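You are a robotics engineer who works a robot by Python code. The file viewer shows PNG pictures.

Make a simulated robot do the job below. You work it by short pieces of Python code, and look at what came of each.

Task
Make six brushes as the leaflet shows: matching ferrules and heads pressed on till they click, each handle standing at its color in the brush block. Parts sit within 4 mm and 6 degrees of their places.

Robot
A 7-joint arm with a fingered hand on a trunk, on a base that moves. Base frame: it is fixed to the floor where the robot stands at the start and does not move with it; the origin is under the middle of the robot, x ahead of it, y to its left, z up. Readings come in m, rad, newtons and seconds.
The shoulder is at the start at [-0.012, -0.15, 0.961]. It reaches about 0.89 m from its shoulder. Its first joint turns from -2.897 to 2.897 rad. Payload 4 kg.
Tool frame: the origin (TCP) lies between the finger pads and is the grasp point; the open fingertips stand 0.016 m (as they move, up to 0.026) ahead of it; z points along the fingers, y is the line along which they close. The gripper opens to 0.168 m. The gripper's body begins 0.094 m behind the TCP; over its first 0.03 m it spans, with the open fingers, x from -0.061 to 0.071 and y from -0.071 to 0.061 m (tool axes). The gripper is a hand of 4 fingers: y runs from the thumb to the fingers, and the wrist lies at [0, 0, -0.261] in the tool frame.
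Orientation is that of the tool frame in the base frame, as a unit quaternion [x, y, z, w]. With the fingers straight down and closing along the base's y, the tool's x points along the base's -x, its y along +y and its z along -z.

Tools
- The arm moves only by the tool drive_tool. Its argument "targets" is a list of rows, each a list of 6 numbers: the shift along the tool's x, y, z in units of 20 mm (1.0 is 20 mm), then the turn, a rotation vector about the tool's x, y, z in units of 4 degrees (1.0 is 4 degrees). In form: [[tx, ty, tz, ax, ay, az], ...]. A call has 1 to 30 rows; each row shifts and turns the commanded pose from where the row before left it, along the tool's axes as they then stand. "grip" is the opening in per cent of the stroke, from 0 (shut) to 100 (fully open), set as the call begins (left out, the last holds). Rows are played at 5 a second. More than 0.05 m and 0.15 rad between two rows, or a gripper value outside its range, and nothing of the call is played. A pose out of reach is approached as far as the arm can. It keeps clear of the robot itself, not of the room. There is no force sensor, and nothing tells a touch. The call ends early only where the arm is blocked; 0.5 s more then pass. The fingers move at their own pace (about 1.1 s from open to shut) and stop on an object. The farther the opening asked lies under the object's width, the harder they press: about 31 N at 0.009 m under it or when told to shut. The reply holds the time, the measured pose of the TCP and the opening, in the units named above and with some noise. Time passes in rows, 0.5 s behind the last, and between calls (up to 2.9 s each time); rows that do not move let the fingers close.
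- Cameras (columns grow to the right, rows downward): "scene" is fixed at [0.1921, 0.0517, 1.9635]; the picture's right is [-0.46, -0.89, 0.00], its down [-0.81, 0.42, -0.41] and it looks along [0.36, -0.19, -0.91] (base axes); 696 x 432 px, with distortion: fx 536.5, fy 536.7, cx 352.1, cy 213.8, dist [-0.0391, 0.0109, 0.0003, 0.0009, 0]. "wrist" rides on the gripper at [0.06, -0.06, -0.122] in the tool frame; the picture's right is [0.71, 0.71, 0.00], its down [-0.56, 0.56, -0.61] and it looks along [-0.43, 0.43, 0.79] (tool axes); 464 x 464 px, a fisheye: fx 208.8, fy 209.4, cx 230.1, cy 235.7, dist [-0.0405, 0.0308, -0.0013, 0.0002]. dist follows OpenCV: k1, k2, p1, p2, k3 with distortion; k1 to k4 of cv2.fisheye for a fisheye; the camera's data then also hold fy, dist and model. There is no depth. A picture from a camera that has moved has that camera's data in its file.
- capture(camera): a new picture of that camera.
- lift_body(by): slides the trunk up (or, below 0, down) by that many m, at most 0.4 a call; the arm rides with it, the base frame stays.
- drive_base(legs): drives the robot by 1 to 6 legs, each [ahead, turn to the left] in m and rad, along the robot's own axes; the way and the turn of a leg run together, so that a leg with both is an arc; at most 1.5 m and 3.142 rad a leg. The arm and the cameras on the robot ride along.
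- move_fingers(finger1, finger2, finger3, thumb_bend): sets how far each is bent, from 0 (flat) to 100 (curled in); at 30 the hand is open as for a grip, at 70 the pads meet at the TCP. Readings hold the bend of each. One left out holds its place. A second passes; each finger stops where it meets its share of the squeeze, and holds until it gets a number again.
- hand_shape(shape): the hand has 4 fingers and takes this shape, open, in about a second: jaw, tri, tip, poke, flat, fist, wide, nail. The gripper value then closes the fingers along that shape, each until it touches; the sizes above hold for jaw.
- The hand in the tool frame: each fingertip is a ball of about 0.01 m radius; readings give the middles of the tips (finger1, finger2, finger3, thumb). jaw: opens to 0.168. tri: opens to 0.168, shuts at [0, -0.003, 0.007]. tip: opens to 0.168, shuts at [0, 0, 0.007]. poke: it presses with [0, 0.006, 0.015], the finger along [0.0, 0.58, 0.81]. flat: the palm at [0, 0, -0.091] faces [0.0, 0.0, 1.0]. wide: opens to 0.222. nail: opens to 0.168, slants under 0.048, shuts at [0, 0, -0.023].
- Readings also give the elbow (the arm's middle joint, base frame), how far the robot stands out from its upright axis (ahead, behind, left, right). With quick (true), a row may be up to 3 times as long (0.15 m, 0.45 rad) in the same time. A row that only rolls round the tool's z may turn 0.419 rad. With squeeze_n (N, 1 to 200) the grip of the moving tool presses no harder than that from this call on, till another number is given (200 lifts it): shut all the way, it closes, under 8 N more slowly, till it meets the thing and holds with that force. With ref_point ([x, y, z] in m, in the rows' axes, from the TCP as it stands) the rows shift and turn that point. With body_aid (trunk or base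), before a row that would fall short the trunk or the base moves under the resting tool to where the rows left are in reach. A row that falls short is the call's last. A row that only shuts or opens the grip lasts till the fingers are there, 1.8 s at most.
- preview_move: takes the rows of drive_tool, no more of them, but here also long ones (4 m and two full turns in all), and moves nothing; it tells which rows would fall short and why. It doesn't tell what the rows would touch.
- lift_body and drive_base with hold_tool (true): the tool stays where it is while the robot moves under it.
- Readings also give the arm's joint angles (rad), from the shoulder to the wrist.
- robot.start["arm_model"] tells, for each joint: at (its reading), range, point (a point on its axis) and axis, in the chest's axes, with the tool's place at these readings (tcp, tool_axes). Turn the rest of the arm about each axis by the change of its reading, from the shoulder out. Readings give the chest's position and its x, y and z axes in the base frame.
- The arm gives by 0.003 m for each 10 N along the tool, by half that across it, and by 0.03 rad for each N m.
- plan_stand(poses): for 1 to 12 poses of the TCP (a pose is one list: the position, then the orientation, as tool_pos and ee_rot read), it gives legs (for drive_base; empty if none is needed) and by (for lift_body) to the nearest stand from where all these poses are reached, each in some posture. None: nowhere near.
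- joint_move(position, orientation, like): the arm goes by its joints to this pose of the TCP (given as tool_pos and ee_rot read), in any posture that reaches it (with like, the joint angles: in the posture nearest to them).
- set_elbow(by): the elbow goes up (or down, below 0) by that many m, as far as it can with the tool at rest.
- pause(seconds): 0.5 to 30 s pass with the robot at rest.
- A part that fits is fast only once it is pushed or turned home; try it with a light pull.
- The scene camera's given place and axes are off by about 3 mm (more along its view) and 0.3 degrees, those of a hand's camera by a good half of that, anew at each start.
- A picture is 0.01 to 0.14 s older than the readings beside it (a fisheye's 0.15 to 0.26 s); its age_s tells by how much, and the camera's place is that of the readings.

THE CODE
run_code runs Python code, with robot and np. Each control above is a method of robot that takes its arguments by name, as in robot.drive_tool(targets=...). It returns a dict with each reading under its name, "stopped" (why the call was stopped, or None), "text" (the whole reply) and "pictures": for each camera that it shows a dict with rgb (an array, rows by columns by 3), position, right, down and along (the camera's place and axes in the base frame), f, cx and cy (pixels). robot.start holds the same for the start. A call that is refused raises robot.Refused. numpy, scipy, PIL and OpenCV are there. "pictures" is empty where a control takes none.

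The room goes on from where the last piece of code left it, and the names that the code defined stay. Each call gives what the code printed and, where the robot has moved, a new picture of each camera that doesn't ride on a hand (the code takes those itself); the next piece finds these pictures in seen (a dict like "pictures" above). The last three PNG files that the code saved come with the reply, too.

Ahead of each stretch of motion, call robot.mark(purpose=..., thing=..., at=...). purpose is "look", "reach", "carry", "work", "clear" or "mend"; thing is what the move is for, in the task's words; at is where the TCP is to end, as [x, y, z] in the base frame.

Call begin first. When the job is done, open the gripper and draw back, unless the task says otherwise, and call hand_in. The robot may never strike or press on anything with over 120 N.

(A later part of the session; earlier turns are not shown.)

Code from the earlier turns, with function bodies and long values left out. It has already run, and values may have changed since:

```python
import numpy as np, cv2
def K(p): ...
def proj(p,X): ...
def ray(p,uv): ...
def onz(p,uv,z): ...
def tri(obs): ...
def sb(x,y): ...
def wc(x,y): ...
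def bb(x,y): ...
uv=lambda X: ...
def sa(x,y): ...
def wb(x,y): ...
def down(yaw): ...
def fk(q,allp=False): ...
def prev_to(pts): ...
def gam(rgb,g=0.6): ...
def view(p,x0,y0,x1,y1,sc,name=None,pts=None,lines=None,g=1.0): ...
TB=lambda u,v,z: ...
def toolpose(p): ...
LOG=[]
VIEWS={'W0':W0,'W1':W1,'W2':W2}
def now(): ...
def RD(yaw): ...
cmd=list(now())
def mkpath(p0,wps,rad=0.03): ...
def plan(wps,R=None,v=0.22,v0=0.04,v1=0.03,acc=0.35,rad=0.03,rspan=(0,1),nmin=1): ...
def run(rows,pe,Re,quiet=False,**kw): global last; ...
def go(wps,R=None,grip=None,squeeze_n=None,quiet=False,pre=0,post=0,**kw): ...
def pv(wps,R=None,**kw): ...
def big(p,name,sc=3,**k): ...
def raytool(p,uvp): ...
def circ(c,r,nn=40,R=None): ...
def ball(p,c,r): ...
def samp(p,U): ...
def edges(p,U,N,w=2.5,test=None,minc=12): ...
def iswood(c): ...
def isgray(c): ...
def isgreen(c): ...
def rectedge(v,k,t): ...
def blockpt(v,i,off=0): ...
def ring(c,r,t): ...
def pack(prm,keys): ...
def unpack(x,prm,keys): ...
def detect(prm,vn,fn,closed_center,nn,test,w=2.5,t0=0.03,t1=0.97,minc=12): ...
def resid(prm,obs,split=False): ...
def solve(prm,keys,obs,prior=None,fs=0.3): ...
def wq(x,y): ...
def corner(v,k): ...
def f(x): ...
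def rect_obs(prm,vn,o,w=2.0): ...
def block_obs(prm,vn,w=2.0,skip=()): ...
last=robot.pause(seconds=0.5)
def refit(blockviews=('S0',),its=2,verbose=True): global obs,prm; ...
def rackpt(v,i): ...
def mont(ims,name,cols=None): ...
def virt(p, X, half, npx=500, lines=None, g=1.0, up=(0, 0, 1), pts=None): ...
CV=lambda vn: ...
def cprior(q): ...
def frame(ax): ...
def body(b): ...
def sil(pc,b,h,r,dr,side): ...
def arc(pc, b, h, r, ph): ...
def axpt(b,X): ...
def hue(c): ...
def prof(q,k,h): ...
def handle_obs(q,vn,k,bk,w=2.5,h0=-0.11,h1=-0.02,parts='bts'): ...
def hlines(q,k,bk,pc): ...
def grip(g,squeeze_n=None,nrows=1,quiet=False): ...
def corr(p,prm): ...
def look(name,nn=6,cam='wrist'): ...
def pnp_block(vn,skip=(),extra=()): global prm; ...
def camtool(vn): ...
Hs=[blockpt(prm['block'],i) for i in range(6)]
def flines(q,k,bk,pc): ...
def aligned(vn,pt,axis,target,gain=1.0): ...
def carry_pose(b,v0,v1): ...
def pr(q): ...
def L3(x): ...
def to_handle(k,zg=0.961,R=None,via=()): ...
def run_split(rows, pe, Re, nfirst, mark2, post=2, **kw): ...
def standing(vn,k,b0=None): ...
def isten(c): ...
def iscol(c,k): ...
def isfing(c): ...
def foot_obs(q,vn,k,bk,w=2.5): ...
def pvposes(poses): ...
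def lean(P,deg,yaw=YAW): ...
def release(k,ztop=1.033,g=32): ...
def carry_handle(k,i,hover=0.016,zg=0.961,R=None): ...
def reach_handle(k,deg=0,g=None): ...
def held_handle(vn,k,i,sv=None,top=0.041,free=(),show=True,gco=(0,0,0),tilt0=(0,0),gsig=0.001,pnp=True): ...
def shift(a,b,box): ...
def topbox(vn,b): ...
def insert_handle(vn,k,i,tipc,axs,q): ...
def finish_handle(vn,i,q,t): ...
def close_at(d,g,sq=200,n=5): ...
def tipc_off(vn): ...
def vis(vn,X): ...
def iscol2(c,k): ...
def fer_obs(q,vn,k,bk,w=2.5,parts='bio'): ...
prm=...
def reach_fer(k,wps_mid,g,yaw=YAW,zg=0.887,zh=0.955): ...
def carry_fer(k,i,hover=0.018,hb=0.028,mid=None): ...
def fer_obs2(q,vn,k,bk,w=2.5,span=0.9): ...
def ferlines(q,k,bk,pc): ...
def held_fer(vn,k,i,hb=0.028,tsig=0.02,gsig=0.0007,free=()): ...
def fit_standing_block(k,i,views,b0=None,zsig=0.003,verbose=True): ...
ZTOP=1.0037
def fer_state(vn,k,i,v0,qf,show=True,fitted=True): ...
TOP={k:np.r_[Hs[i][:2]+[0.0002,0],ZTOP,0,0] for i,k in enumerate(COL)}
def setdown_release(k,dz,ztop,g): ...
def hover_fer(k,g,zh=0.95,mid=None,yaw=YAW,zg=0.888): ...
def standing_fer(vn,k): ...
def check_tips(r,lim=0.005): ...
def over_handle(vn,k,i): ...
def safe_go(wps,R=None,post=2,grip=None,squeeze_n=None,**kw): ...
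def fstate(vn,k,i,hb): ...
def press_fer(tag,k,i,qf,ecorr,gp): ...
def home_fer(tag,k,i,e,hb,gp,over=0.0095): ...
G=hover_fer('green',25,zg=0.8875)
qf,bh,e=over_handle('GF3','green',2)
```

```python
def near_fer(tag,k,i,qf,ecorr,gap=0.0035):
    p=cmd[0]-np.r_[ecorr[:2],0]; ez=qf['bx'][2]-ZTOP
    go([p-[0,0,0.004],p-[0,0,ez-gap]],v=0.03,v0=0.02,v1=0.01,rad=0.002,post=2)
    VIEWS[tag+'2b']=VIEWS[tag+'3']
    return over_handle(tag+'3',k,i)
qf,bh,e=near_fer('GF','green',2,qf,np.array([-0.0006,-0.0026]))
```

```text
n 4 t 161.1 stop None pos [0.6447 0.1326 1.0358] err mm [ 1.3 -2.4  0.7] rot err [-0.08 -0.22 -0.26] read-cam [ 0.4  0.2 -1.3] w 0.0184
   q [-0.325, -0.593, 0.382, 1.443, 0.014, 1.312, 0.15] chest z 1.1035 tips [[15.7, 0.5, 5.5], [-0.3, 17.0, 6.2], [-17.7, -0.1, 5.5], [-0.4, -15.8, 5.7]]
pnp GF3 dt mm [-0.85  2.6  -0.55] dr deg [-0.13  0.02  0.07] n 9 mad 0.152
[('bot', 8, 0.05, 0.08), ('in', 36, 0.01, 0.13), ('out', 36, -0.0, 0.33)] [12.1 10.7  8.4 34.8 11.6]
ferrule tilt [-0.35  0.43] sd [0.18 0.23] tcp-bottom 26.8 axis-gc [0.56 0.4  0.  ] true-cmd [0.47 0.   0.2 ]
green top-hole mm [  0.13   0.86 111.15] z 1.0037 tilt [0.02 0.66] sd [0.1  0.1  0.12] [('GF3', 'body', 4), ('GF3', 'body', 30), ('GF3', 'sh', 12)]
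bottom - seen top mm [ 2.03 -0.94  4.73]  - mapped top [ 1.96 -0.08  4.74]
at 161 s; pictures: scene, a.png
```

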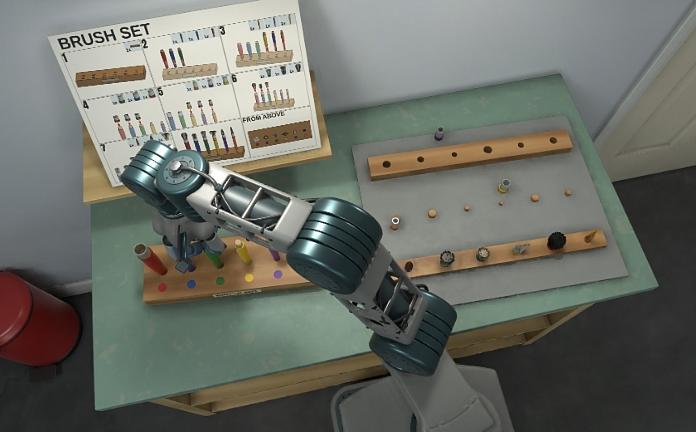

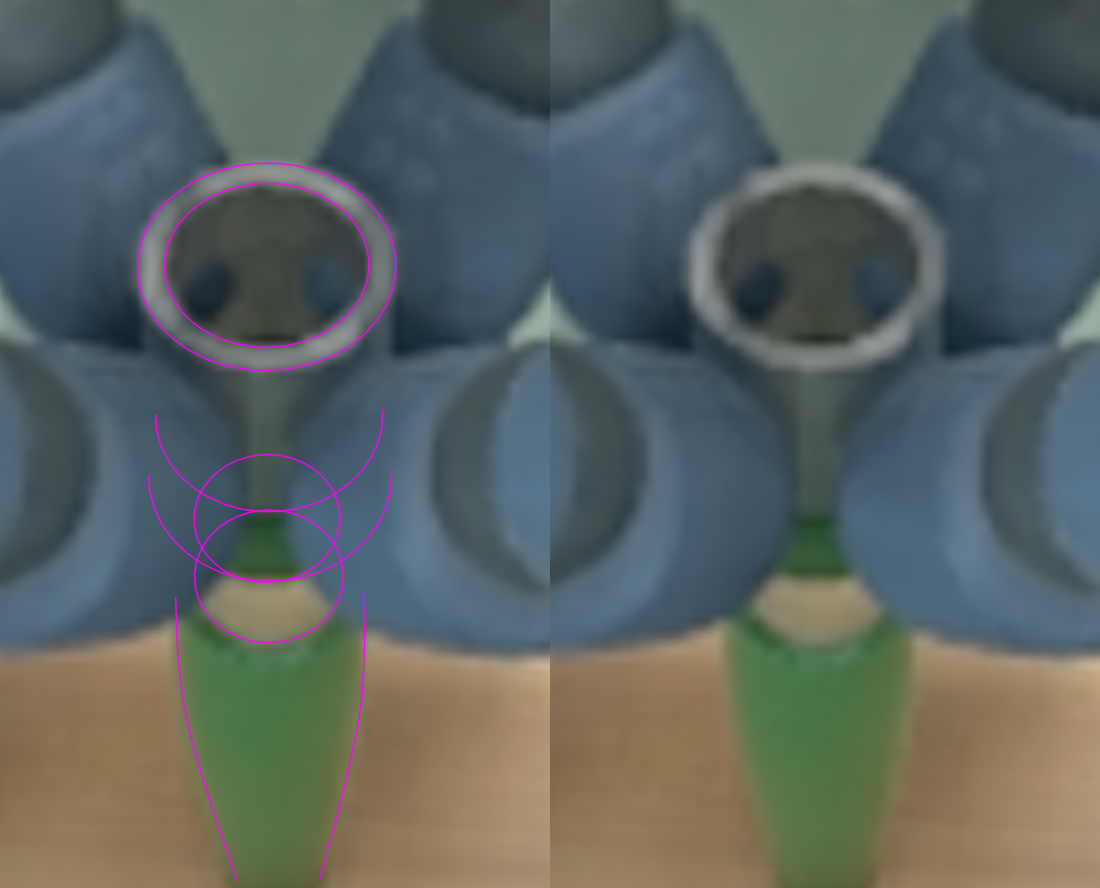

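```python
def press_fer(tag,k,i,qf,ecorr,gp):
    hb=camtool(tag+'3')[0][2]-qf['bx'][2]; tc0=camtool(tag+'3')[0]-VIEWS[tag+'3']['cmd'][0]
    p=cmd[0]-np.r_[ecorr[:2],0]; ez=qf['bx'][2]-ZTOP
    go([p-[0,0,min(0.003,ez*0.25)],p-[0,0,ez+0.0065]],v=0.03 if ez>0.008 else 0.018,v0=0.012,v1=0.015,rad=0.001,post=1)
    e,tc,q=fstate(tag+'5',k,i,hb)
    if e[2]>-0.0045 or tc[2]-tc0[2]>0.0025:
        print('CHECK'); mont([virt(CV(v),Hs[i]+[0,0,0.11],(0.028,0.042),500,None,0.7) for v in (tag+'3',tag+'5')],'a.png'); return False
    return home_fer(tag,k,i,e,hb,gp,over=0.0105)
press_fer('GF','green',2,qf,np.array([0.0015,-0.0005]),4)
```

```text
n 5 t 162.2 stop None pos [0.6436 0.134  1.024 ] err mm [ 1.8 -1.5  0.2] rot err [-0.14 -0.19 -0.24] read-cam [ 1.2  0.1 -0.2] w 0.0184
   q [-0.323, -0.6, 0.391, 1.47, 0.012, 1.278, 0.157] chest z 1.1035 tips [[15.7, 0.5, 5.5], [-0.3, 17.0, 6.2], [-17.7, -0.1, 5.5], [-0.4, -15.8, 5.7]]
pnp GF5 dt mm [-1.89  2.47  1.94] dr deg [-0.15 -0.2   0.08] n 9 mad 0.142
[('in', 36, -0.02, 0.12), ('out', 34, 0.01, 0.3)] [12.1 10.7  8.5 34.8 11.6]
ferrule tilt [-0.01  0.39] sd [0.23 0.23] tcp-bottom 26.7 axis-gc [ 0.28  0.43 -0.  ] true-cmd [0.36 0.72 2.54]
  >> bottom-top [-0.02  1.18 -4.02]
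CHECK
at 162 s; pictures: scene, a.png
```

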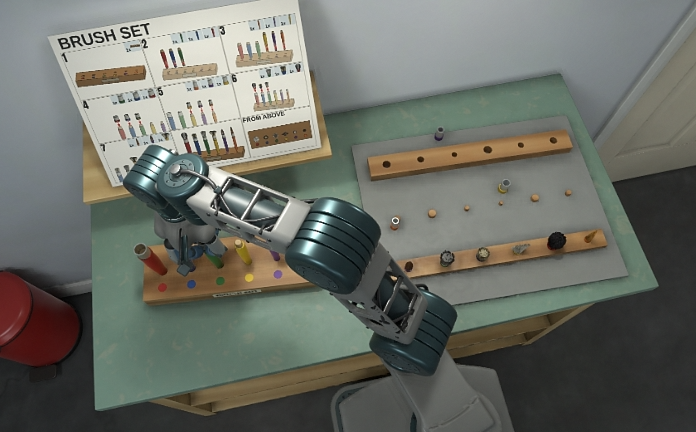

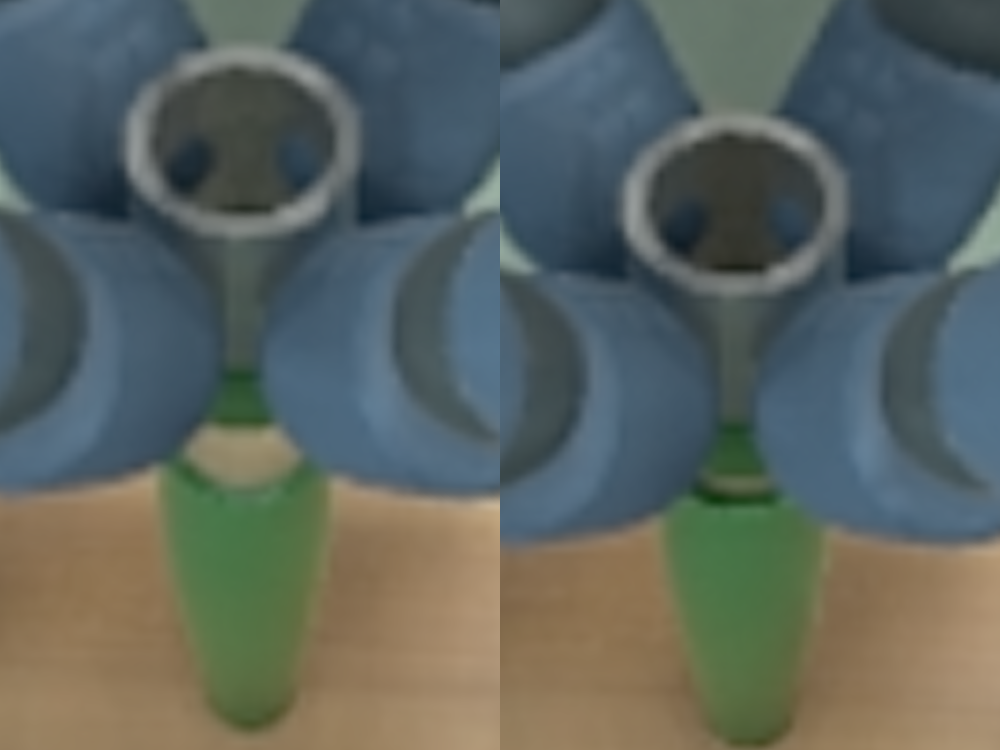

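```python
home_fer('GF','green',2,np.array([0.0,0.001,-0.0052]),0.0267,4,over=0.0105)
```

```text
n 4 t 163.5 stop None pos [0.642  0.1331 1.0147] err mm [ 0.1 -1.9  9.5] rot err [ 0.25 -0.62 -0.2 ] read-cam [ 1.3  0.3 -2.1] w 0.0202
   q [-0.274, -0.661, 0.41, 1.48, 0.012, 1.239, 0.169] chest z 1.1038 tips [[15.6, -0.1, 4.4], [1.0, 16.0, 5.4], [-15.6, 0.1, 4.7], [-0.3, -15.5, 5.5]]
pnp GF7 dt mm [-0.11  3.25 -0.89] dr deg [-0.25 -0.13  0.05] n 9 mad 0.126
[('in', 36, 0.01, 0.17), ('out', 34, 0.03, 0.16)] [12.1 10.6  8.4 34.8 11.6]
ferrule tilt [-0.2   0.08] sd [0.23 0.23] tcp-bottom 24.5 axis-gc [0.31 0.14 0.  ] true-cmd [0.29 0.85 8.88]
  >> bottom-top [ -0.5    1.17 -14.12]
n 4 t 164.7 stop None pos [0.6422 0.1341 1.0193] err mm [ 0.3 -1.  -1.9] rot err [-0.08 -0.18 -0.17] read-cam [0.1 0.2 2.2] w 0.0195
   q [-0.283, -0.653, 0.405, 1.463, 0.014, 1.272, 0.169] chest z 1.1046 tips [[15.6, -0.1, 4.4], [-0.6, 15.7, 6.5], [-15.6, 0.1, 4.7], [-0.3, -15.5, 5.5]]
pnp GF8 dt mm [-0.49  2.33  1.14] dr deg [-0.14 -0.12  0.02] n 9 mad 0.1
[('in', 36, 0.02, 0.14), ('out', 35, 0.0, 0.28)] [12.1 10.6  8.4 34.8 11.6]
ferrule tilt [0.04 0.49] sd [0.24 0.24] tcp-bottom 25.4 axis-gc [ 0.34  0.25 -0.  ] true-cmd [ 0.06  1.08 -0.54]
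  >> bottom-top [-0.93  1.3  -8.44]
at 165 s; pictures: scene, a.png
```

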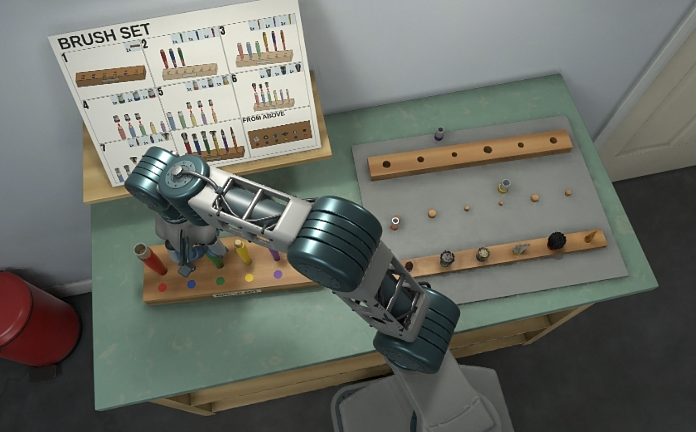

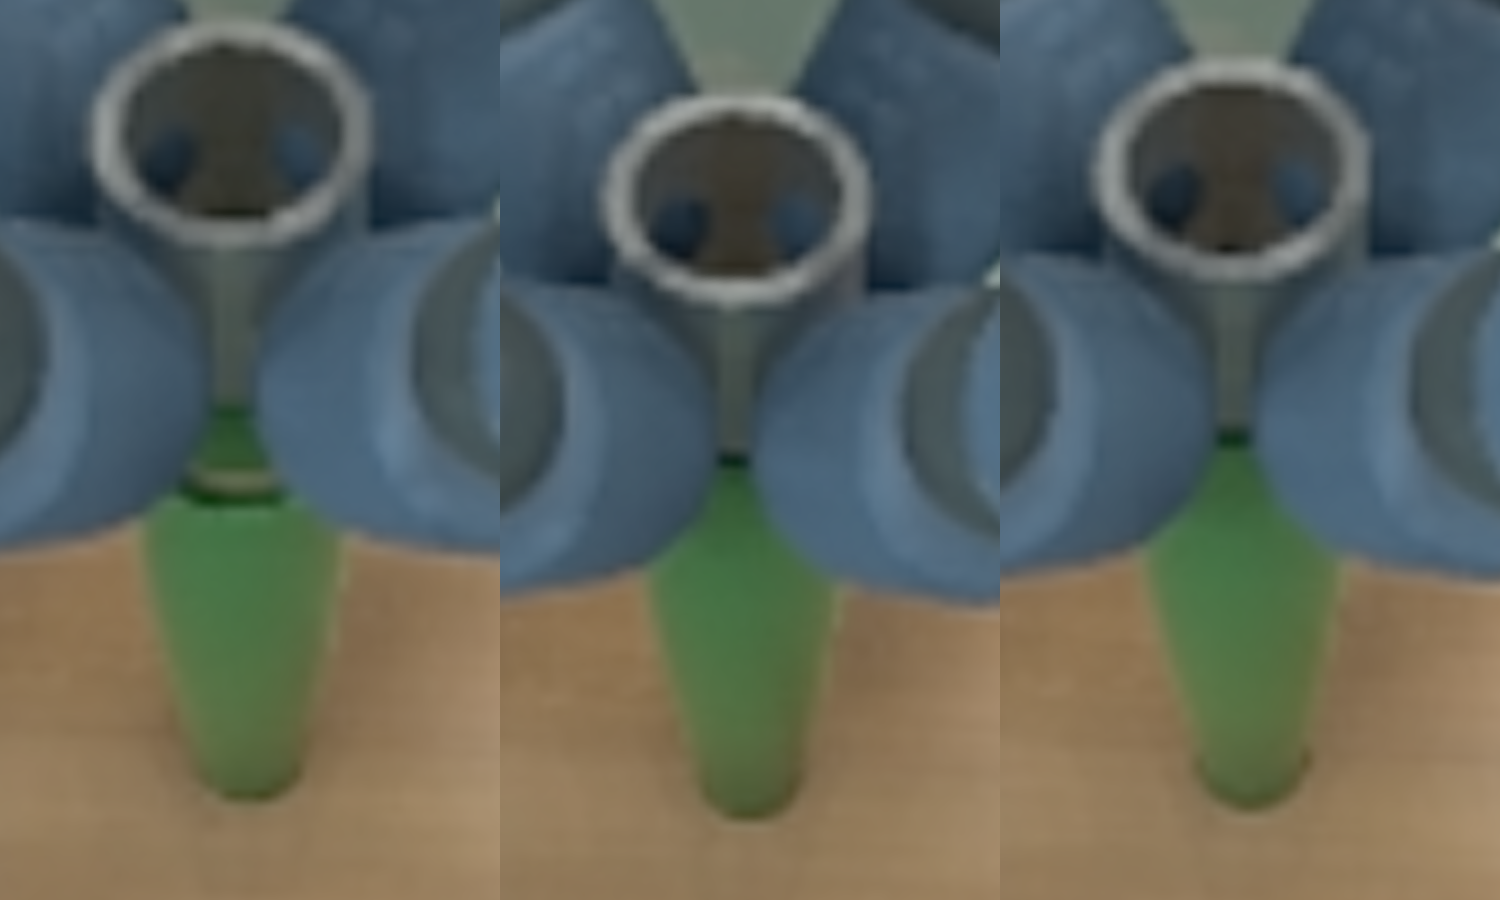

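```python
ims=[virt(CV(v),Hs[2],(0.014,0.016),450,None,1.0) for v in ('GF3','GF5','GF7','GF8')]
ims+=[virt(CV(v),Hs[2]+[-0.010,0.003,0.098],(0.012,0.0137),450,None,0.8) for v in ('GF3','GF5','GF7','GF8')]
mont(ims,'a.png',4)
```

```text
at 165 s; pictures: a.png
```

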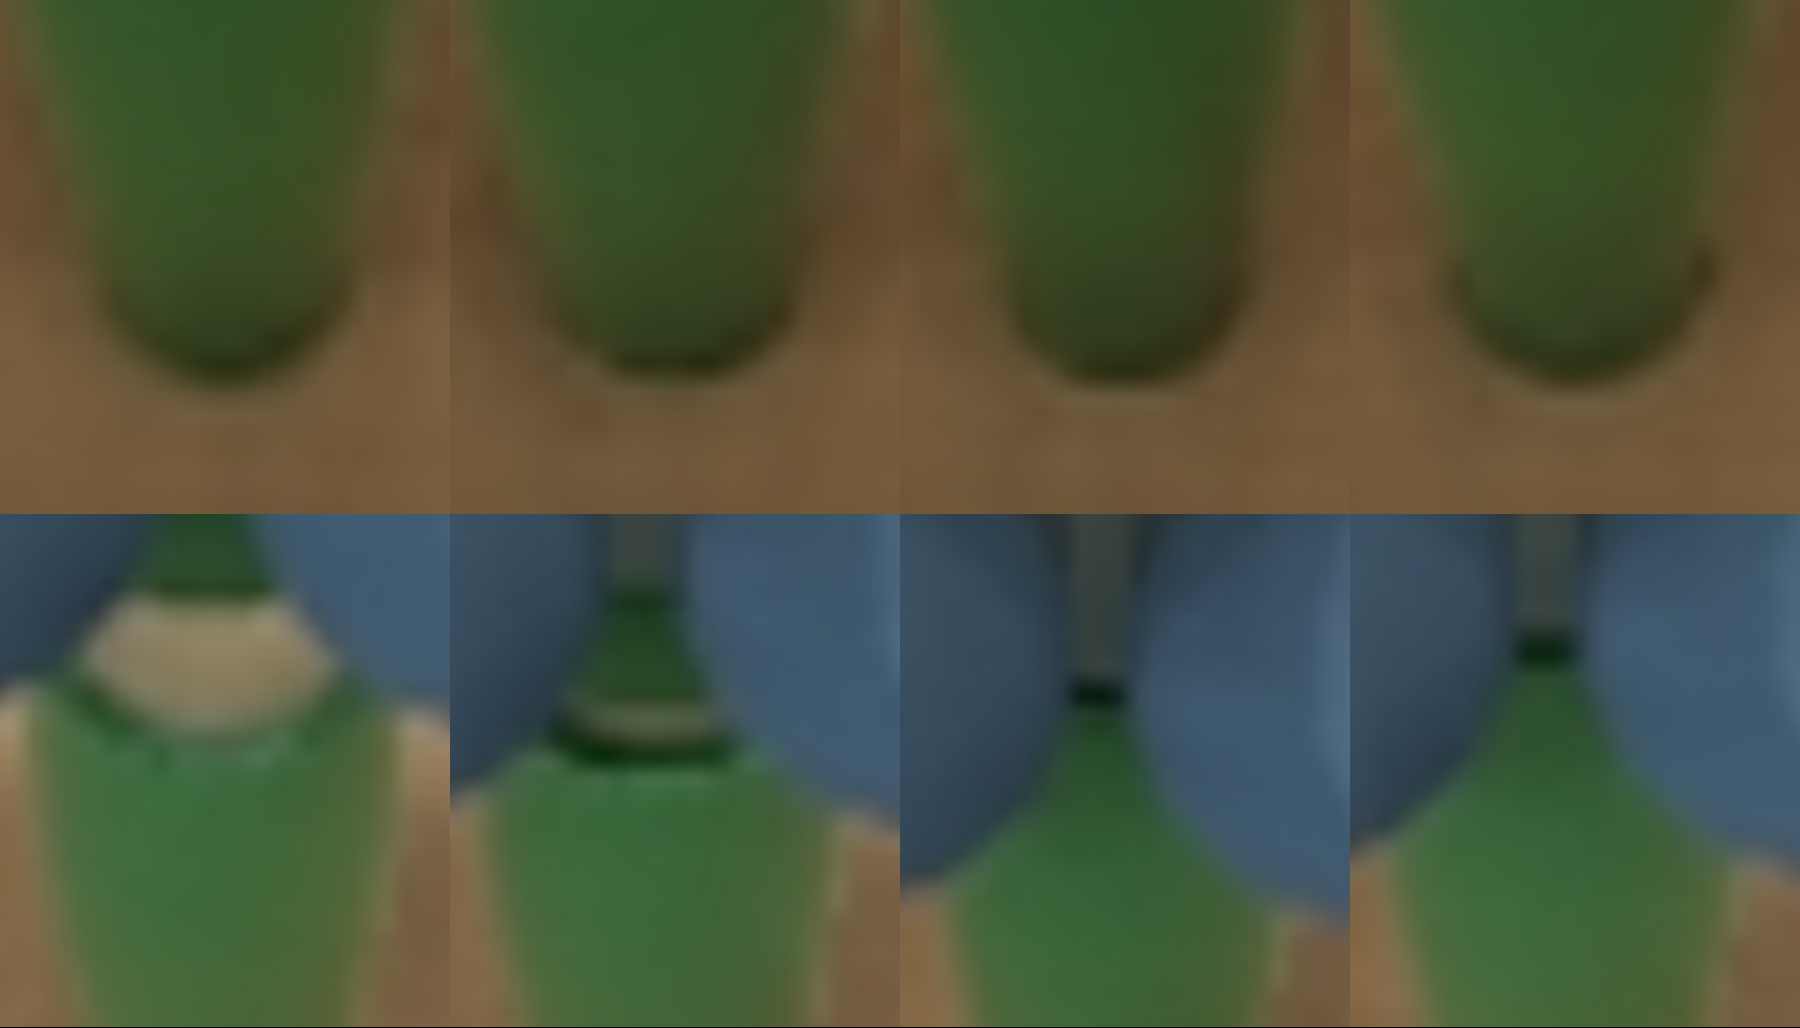

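```python
setdown_release('green ferrule',0.0062,1.062,25)
OFF=np.array([0.0017,0.0006,0.001])
G=hover_fer('yellow',24,zg=0.8885)
assert abs(last['joint angles'][4])<0.1
safe_go([G],v=0.10,v0=0.04,v1=0.015,acc=0.25,post=2)
look('YF1'); d,q=standing_fer('YF1','yellow')
```

```text
n 19 t 171.1 stop None pos [ 0.5325 -0.5105  0.9499] err mm [ 1.4 -0.6 -0.1] rot err [-0.06 -0.16 -0.12] read-cam [ 0.4  0.  -0.2] w 0.0409
   q [0.798, -0.408, 0.368, 1.775, -0.003, 0.993, -1.141] chest z 1.1043 tips [[30.1, -0.1, 7.6], [-0.2, 29.0, 6.0], [-29.3, 0.3, 6.5], [0.4, -30.6, 7.3]]
n 7 t 172.7 stop None pos [ 0.5319 -0.5111  0.8884] err mm [ 0.8 -1.2  0.9] rot err [ 0.04 -0.14 -0.12] read-cam [ 0.5 -1.   0. ] w 0.0409
   q [0.799, -0.408, 0.489, 1.838, -0.002, 0.812, -1.143] chest z 1.1043 tips [[30.1, -0.1, 7.6], [-0.2, 29.0, 6.0], [-29.3, 0.3, 6.5], [0.4, -30.6, 7.3]]
[('bot', 14, -0.07, 0.23), ('band', 9, -0.19, 0.23), ('in', 30, -0.01, 0.18), ('out', 34, 0.06, 0.32)] [11.3  9.7  7.6 35.  11.5]
[ 0.5351 -0.5112  0.8573  0.      0.    ] axis-gc mm [ 1.06  0.74 -0.  ] tcp-bottom 0.0311 cam z - cmd z 0.9
at 173 s; pictures: scene, a.png
```

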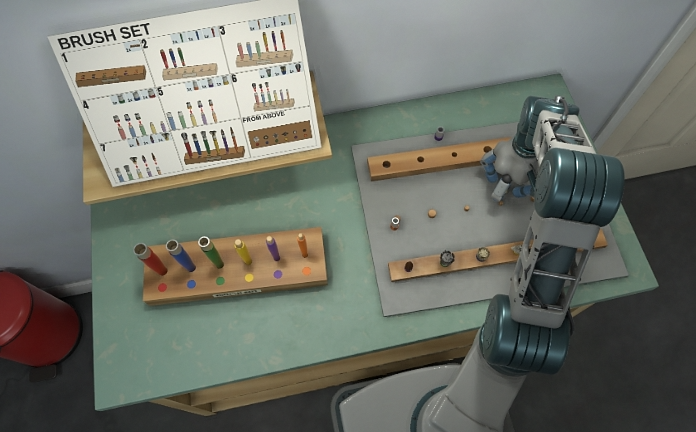

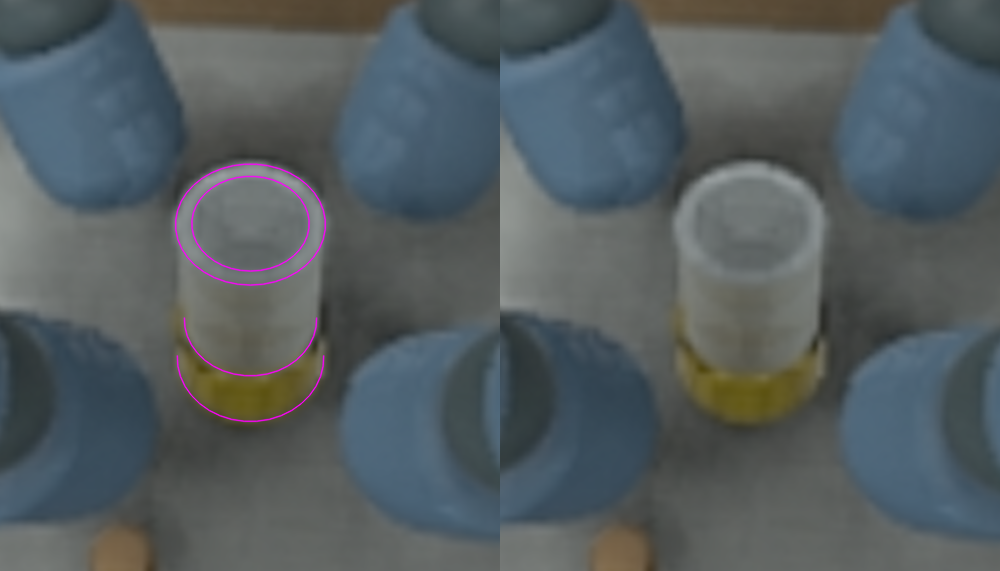

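```python
check_tips(close_at(np.array([0.0006,0.0005]),6.0))
OFF=np.array([0.0025,0.0,0.001])
carry_fer('yellow',3,hover=0.010,hb=0.028)
qf,bh,e=over_handle('YF3','yellow',3)
```

```text
n 5 t 174.3 stop None pos [ 0.5317 -0.5105  0.8876] err mm [ 0.  -1.   0.1] rot err [-0.01 -0.17 -0.17] read-cam [-0.  -0.1 -0.2] w 0.0182
   q [0.799, -0.408, 0.489, 1.84, -0.002, 0.81, -1.141] chest z 1.1043 tips [[15.2, -0.4, 5.6], [0.2, 15.7, 5.7], [-14.5, -0.1, 5.4], [1.2, -14.8, 5.5]]
bend [68.0, 68.0, 68.0, 66.0]
n 23 t 179.0 stop None pos [0.6221 0.0779 1.0395] err mm [ 0.1  1.1 -1.2] rot err [-0.09 -0.16 -0.16] read-cam [ 2.9 -2.1  1.7] w 0.0186
   q [-0.222, -0.648, 0.223, 1.648, 0.012, 1.267, 0.103] chest z 1.1044 tips [[15.2, -0.4, 5.6], [0.1, 15.2, 4.8], [-14.5, -0.1, 5.4], [1.2, -14.8, 5.5]]
pnp YF3 dt mm [-0.43  1.48 -0.11] dr deg [-0.27 -0.24 -0.  ] n 8 mad 0.097
[('bot', 8, 0.09, 0.09), ('in', 36, 0.04, 0.17), ('out', 34, 0.06, 0.21)] [11.1  9.6  7.4 34.8 11.6]
ferrule tilt [-0.01  0.66] sd [0.21 0.27] tcp-bottom 26.8 axis-gc [ 0.69  0.02 -0.  ] true-cmd [ 0.15  2.02 -0.89]
yellow top-hole mm [ -5.39   1.88 111.11] z 1.0037 tilt [-2.58  0.94] sd [0.36 0.13 0.11] [('YF3', 'body', 38), ('YF3', 'ten', 3), ('YF3', 'body', 40)]
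bottom - seen top mm [ 5.98 -1.72  9.31]  - mapped top [0.39 0.16 9.28]
at 179 s; pictures: scene, a.png
```

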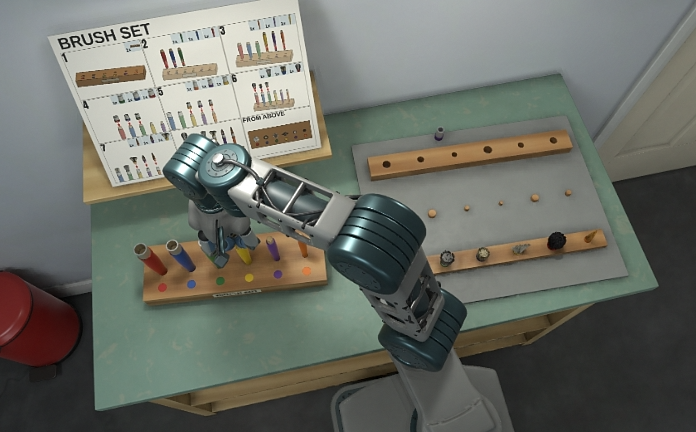

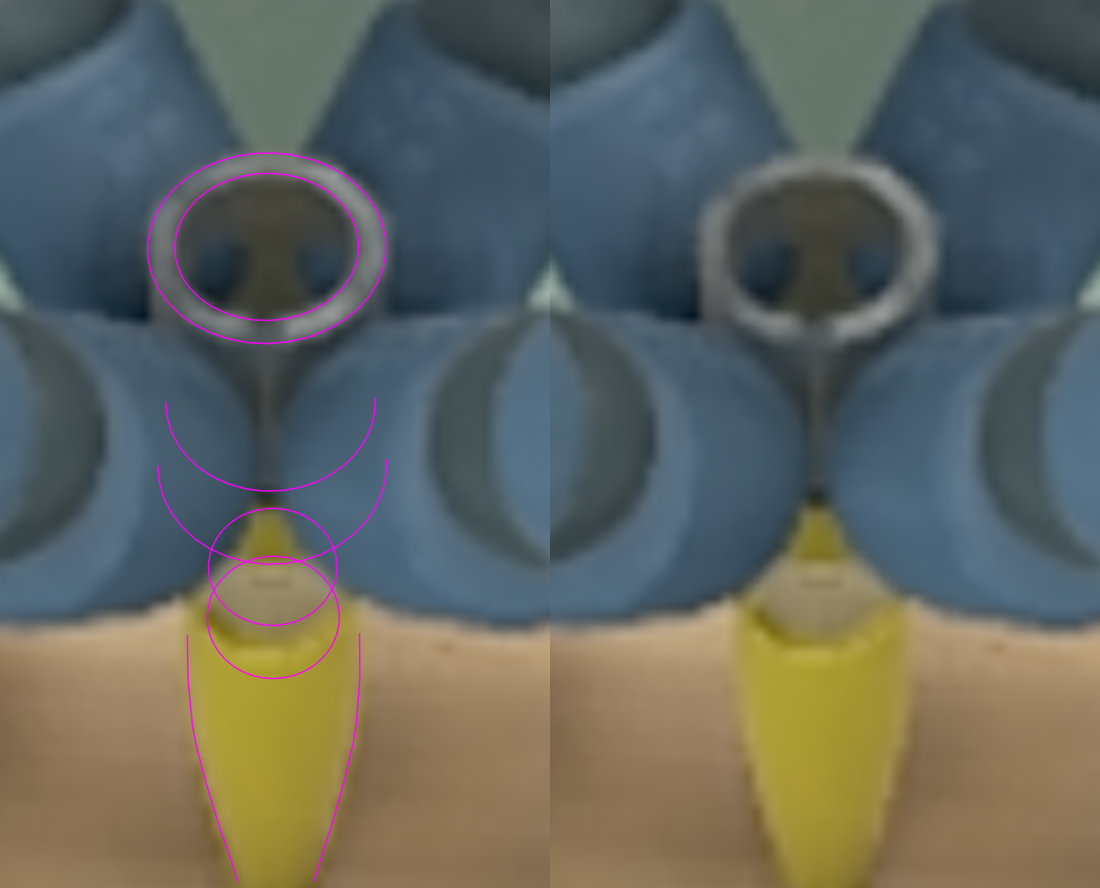

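```python
def home_fer(tag,k,i,e,hb,gp,over=0.0105):
    robot.mark(purpose='work',thing=k+' ferrule',at=L3(cmd[0]-[0,0,e[2]+0.0133]))
    go([cmd[0]+np.r_[-e[:2]*0.5,-(e[2]+0.0133)-over]],v=0.025,v0=0.01,v1=0.01,grip=gp,post=0)
    e7,tc7,q=fstate(tag+'7',k,i,hb-0.001)
    go([cmd[0]+[0,0,over+0.0085]],v=0.04,v0=0.03,v1=0.015,post=1)
    e8,tc8,q=fstate(tag+'8',k,i,hb-0.001)
    mont([virt(CV(v),Hs[i]+[0,0,0.09],(0.025,0.045),500,None,0.7) for v in (tag+'5',tag+'7',tag+'8')],'a.png')
    return e8[2]-e7[2]
def press_fer(tag,k,i,qf,ecorr,gp):
    hb=camtool(tag+'3')[0][2]-qf['bx'][2]; tc0=camtool(tag+'3')[0]-VIEWS[tag+'3']['cmd'][0]
    p=cmd[0]-np.r_[ecorr[:2],0]; ez=qf['bx'][2]-ZTOP
    go([p-[0,0,min(0.003,ez*0.25)],p-[0,0,ez+0.0065]],v=0.025 if ez>0.008 else 0.018,v0=0.012,v1=0.015,rad=0.001,post=1)
    e,tc,q=fstate(tag+'5',k,i,hb)
    if e[2]>-0.0038:
        print('CHECK'); mont([virt(CV(v),Hs[i]+[0,0,0.11],(0.028,0.042),500,None,0.7) for v in (tag+'3',tag+'5')],'a.png'); return False
    return home_fer(tag,k,i,e,hb,gp)
lift=press_fer('YF','yellow',3,qf,np.array([0.0007,0.0001]),3); print(lift)
```

```text
n 5 t 180.1 stop None pos [0.6216 0.0751 1.0246] err mm [ 0.3 -1.6 -0.3] rot err [-0.05 -0.06 -0.07] read-cam [0.2 1.1 0.3] w 0.0186
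   q [-0.213, -0.656, 0.234, 1.688, 0.01, 1.218, 0.106] chest z 1.1044 tips [[15.2, -0.4, 5.6], [0.1, 15.2, 4.8], [-14.5, -0.1, 5.4], [1.2, -14.8, 5.5]]
pnp YF5 dt mm [-0.87  3.93  2.41] dr deg [-0.21 -0.44 -0.11] n 8 mad 0.127
[('bot', 4, -0.98, 0.46), ('in', 36, 0.02, 0.17), ('out', 33, 0.05, 0.21)] [11.2  9.6  7.4 34.8 11.6]
ferrule tilt [0.94 0.5 ] sd [0.31 0.33] tcp-bottom 26.5 axis-gc [ 0.1   0.12 -0.  ] true-cmd [0.32 1.73 2.81]
  >> bottom-top [-1.06 -0.05 -2.49]
CHECK
False
at 180 s; pictures: scene, a.png
```

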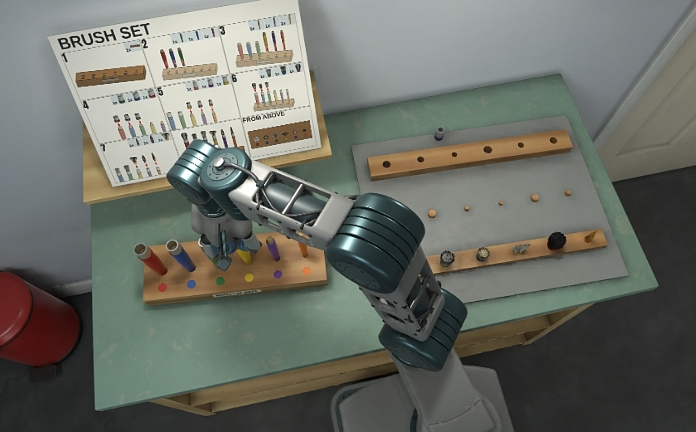

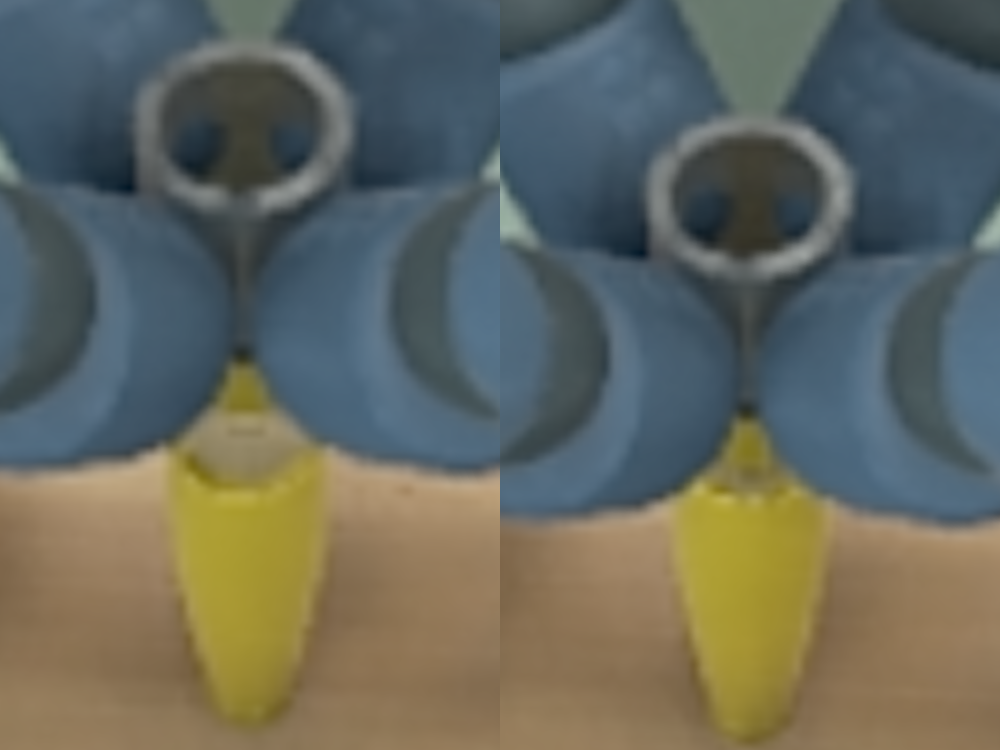

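```python
def zerr():
    r,p,R,pe,Re=LOG[-1]; return (p[2]+r['tool_pos'][2])/2-pe[2]
def press_fer(tag,k,i,qf,ecorr,gp):
    hb=camtool(tag+'3')[0][2]-qf['bx'][2]
    p=cmd[0]-np.r_[ecorr[:2],0]; ez=qf['bx'][2]-ZTOP
    go([p-[0,0,min(0.003,ez*0.25)],p-[0,0,ez+0.0065]],v=0.025 if ez>0.008 else 0.018,v0=0.012,v1=0.012,rad=0.001,post=2)
    e,tc,q=fstate(tag+'5',k,i,hb); print('zerr',zerr())
    if e[2]>-0.0038:
        print('CHECK'); mont([virt(CV(v),Hs[i]+[0,0,0.11],(0.028,0.042),500,None,0.7) for v in (tag+'3',tag+'5')],'a.png'); return False
    return home_fer(tag,k,i,e,hb,gp)
lift=home_fer('YF','yellow',3,np.array([-0.0005,0,-0.0055]),0.0266,3); print(lift)
```

```text
n 4 t 181.3 stop None pos [0.6226 0.0766 1.0156] err mm [ 1.  -0.1  9. ] rot err [ 0.29 -0.59 -0.23] read-cam [-0.2  0.4  0.5] w 0.0187
   q [-0.209, -0.661, 0.243, 1.714, 0.009, 1.175, 0.11] chest z 1.1047 tips [[14.1, -0.6, 4.8], [0.1, 15.2, 4.8], [-14.5, -0.1, 5.4], [1.2, -14.8, 5.5]]
pnp YF7 dt mm [-1.39  1.76 -0.56] dr deg [-0.3  -0.11  0.09] n 8 mad 0.141
[('bot', 5, 0.16, 0.48), ('in', 36, -0.0, 0.16), ('out', 33, 0.08, 0.17)] [11.1  9.6  7.4 34.8 11.6]
ferrule tilt [-0.35 -0.33] sd [0.23 0.26] tcp-bottom 26.1 axis-gc [0.38 0.23 0.  ] true-cmd [-0.11  1.17  8.72]
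  >> bottom-top [ -0.29  -0.52 -14.42]
n 4 t 182.3 stop None pos [0.6219 0.0751 1.0246] err mm [ 0.3 -1.5 -1. ] rot err [-0.01 -0.23 -0.17] read-cam [2.3 1.4 0.9] w 0.0188
   q [-0.215, -0.654, 0.232, 1.691, 0.009, 1.215, 0.106] chest z 1.1043 tips [[14.1, -0.6, 4.8], [0.1, 15.2, 4.8], [-14.5, -0.1, 5.4], [-0.1, -14.9, 4.2]]
pnp YF8 dt mm [-1.15  3.03 -3.15] dr deg [-0.18 -0.26  0.07] n 8 mad 0.146
[('bot', 7, 0.07, 0.36), ('in', 36, 0.02, 0.17), ('out', 34, 0.05, 0.2)] [11.1  9.6  7.4 34.8 11.6]
ferrule tilt [-0.07  0.24] sd [0.21 0.27] tcp-bottom 26.8 axis-gc [ 0.47  0.25 -0.  ] true-cmd [-0.29  1.22 -3.69]
  >> bottom-top [-0.55 -0.69 -8.61]
0.005813637080615108
at 182 s; pictures: scene, a.png
```

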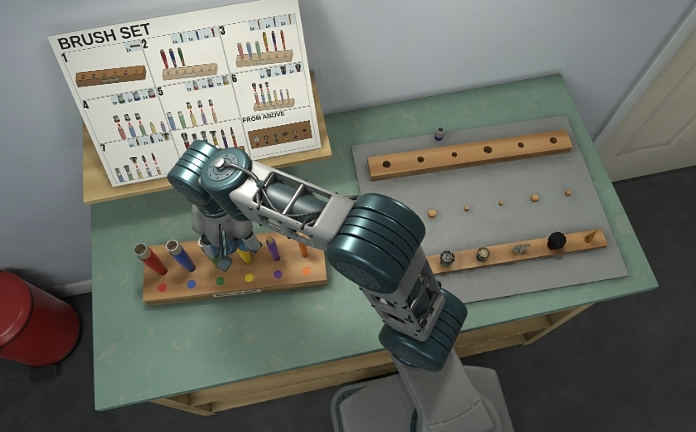

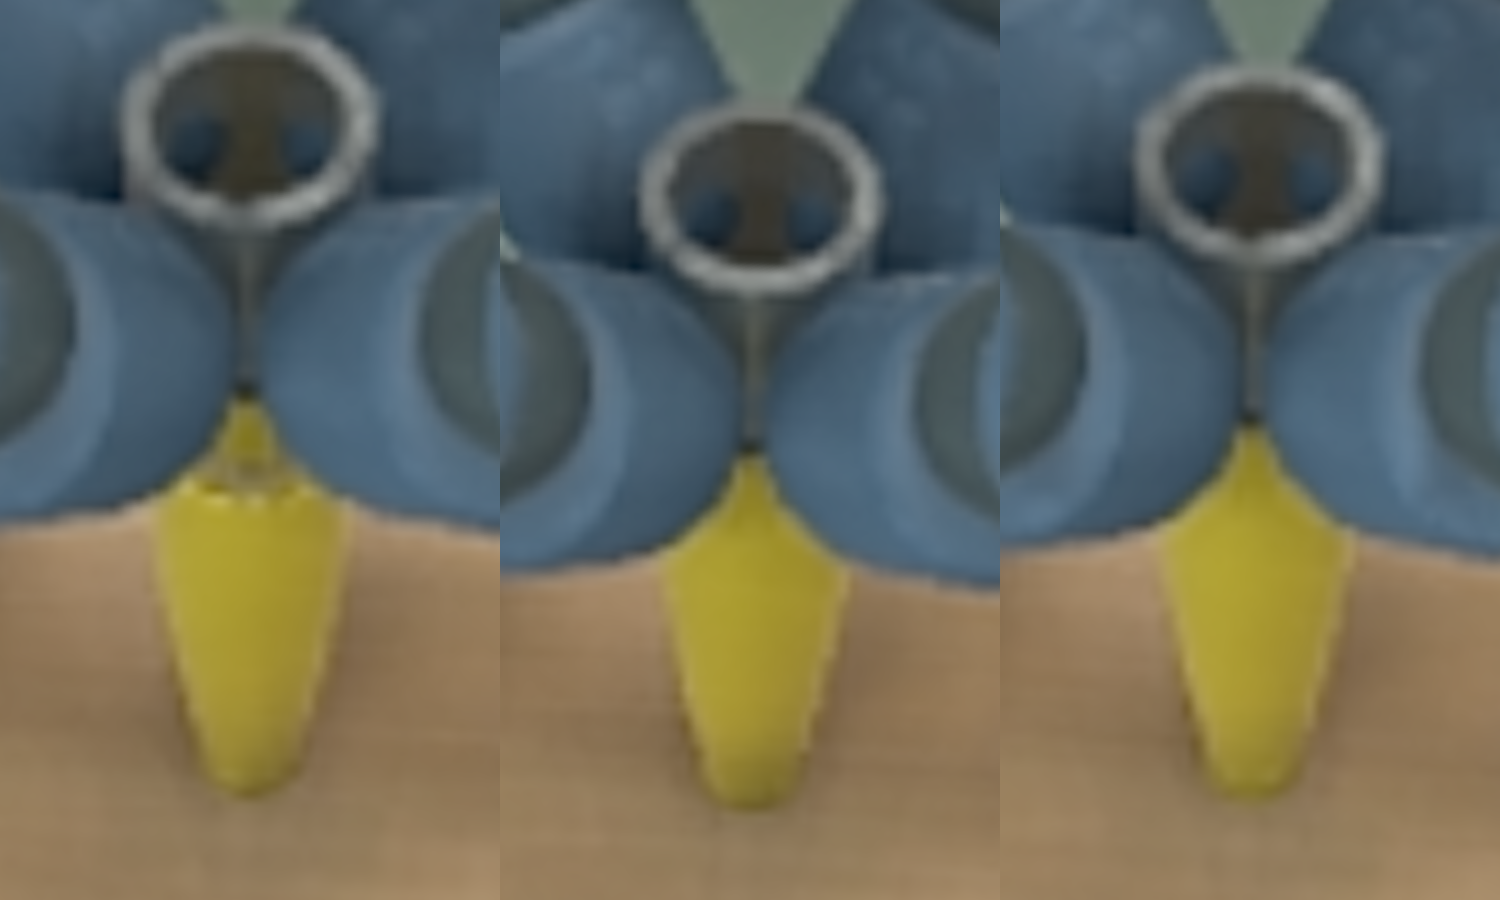

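```python
def settle():
    global last
    last=robot.pause(seconds=0.5)
settle(); e,tc,q=fstate('YF9','yellow',3,0.0265)
mont([virt(CV(v),Hs[3]+[0,0,0.09],(0.025,0.045),500,None,0.7) for v in ('YF5','YF9')],'a.png')
```

```text
pnp YF9 dt mm [-0.72  3.42 -0.4 ] dr deg [-0.19 -0.2  -0.  ] n 8 mad 0.105
[('bot', 8, -0.01, 0.58), ('in', 36, 0.0, 0.21), ('out', 33, 0.03, 0.2)] [11.1  9.6  7.4 34.8 11.6]
ferrule tilt [0.12 0.23] sd [0.23 0.29] tcp-bottom 26.7 axis-gc [ 0.37  0.3  -0.  ] true-cmd [-0.06  1.51 -0.73]
  >> bottom-top [-0.49 -0.35 -5.53]
at 183 s; pictures: scene, a.png
```

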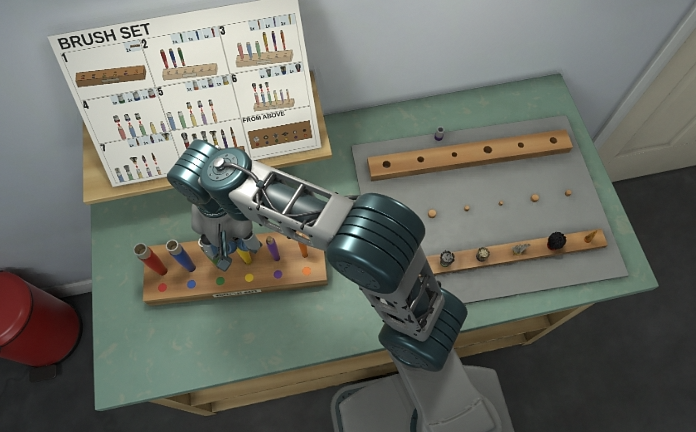

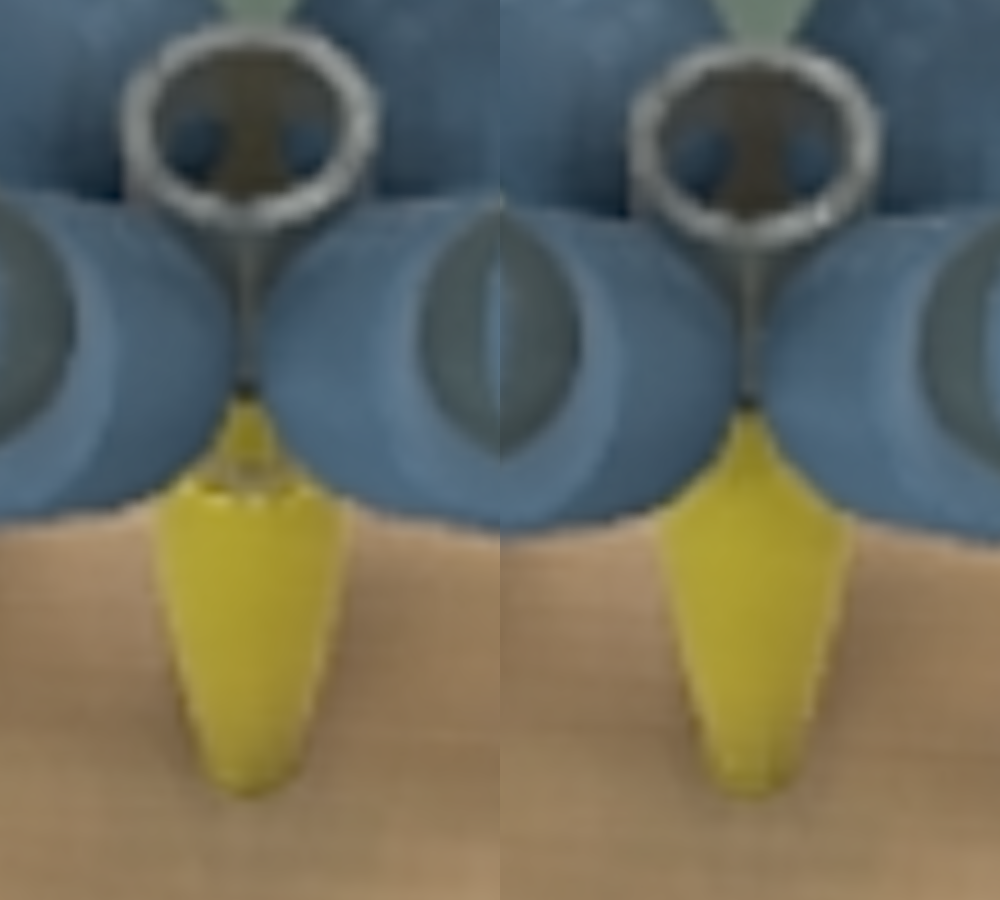

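```python
setdown_release('yellow ferrule',0.009,1.062,24)
OFF=np.array([0.0017,0.0006,0.001])
G=hover_fer('purple',22,zg=0.8885,mid=TB(0.63,-0.13,1.04))
look('PF0',4); big(CV('PF0'),'b.png',2,g=0.8,lines=ferlines(prm,'purple','cpurple',CV('PF0')))
if abs(last['joint angles'][4])<0.1:
    safe_go([G],v=0.08,v0=0.04,v1=0.015,acc=0.25,post=0); settle()
    look('PF1'); d,q=standing_fer('PF1','purple')
```

```text
n 17 t 188.9 stop None pos [ 0.7189 -0.4527  0.9519] err mm [-0.7 -1.2  1.9] rot err [ 0.01 -0.03 -0.1 ] read-cam [ 2.6 -0.5 -1.3] w 0.0374
   q [0.431, -0.244, 0.806, 1.056, -0.003, 1.278, -0.937] chest z 1.1043 tips [[27.9, -0.5, 6.7], [0.0, 28.7, 6.9], [-26.3, -0.4, 7.0], [0.5, -27.2, 5.9]]
n 5 t 190.3 stop None pos [ 0.7194 -0.4511  0.8887] err mm [-0.2  0.4  1.2] rot err [ 0.03 -0.15 -0.16] read-cam [ 1.4 -0.4 -0.4] w 0.0374
   q [0.442, -0.26, 0.88, 1.148, -0.002, 1.108, -0.932] chest z 1.1043 tips [[27.9, -0.5, 6.7], [0.0, 28.7, 6.9], [-26.3, -0.4, 7.0], [0.5, -27.2, 5.9]]
[('bot', 12, -0.02, 0.31), ('band', 12, -0.1, 0.25), ('in', 36, 0.02, 0.17), ('out', 36, 0.06, 0.18)] [10.2  8.6  6.5 35.  11.5]
[ 0.7225 -0.4518  0.8571  0.     -0.    ] axis-gc mm [ 0.86  0.66 -0.  ] tcp-bottom 0.0315 cam z - cmd z 1.1
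at 191 s; pictures: scene, b.png, a.png
```

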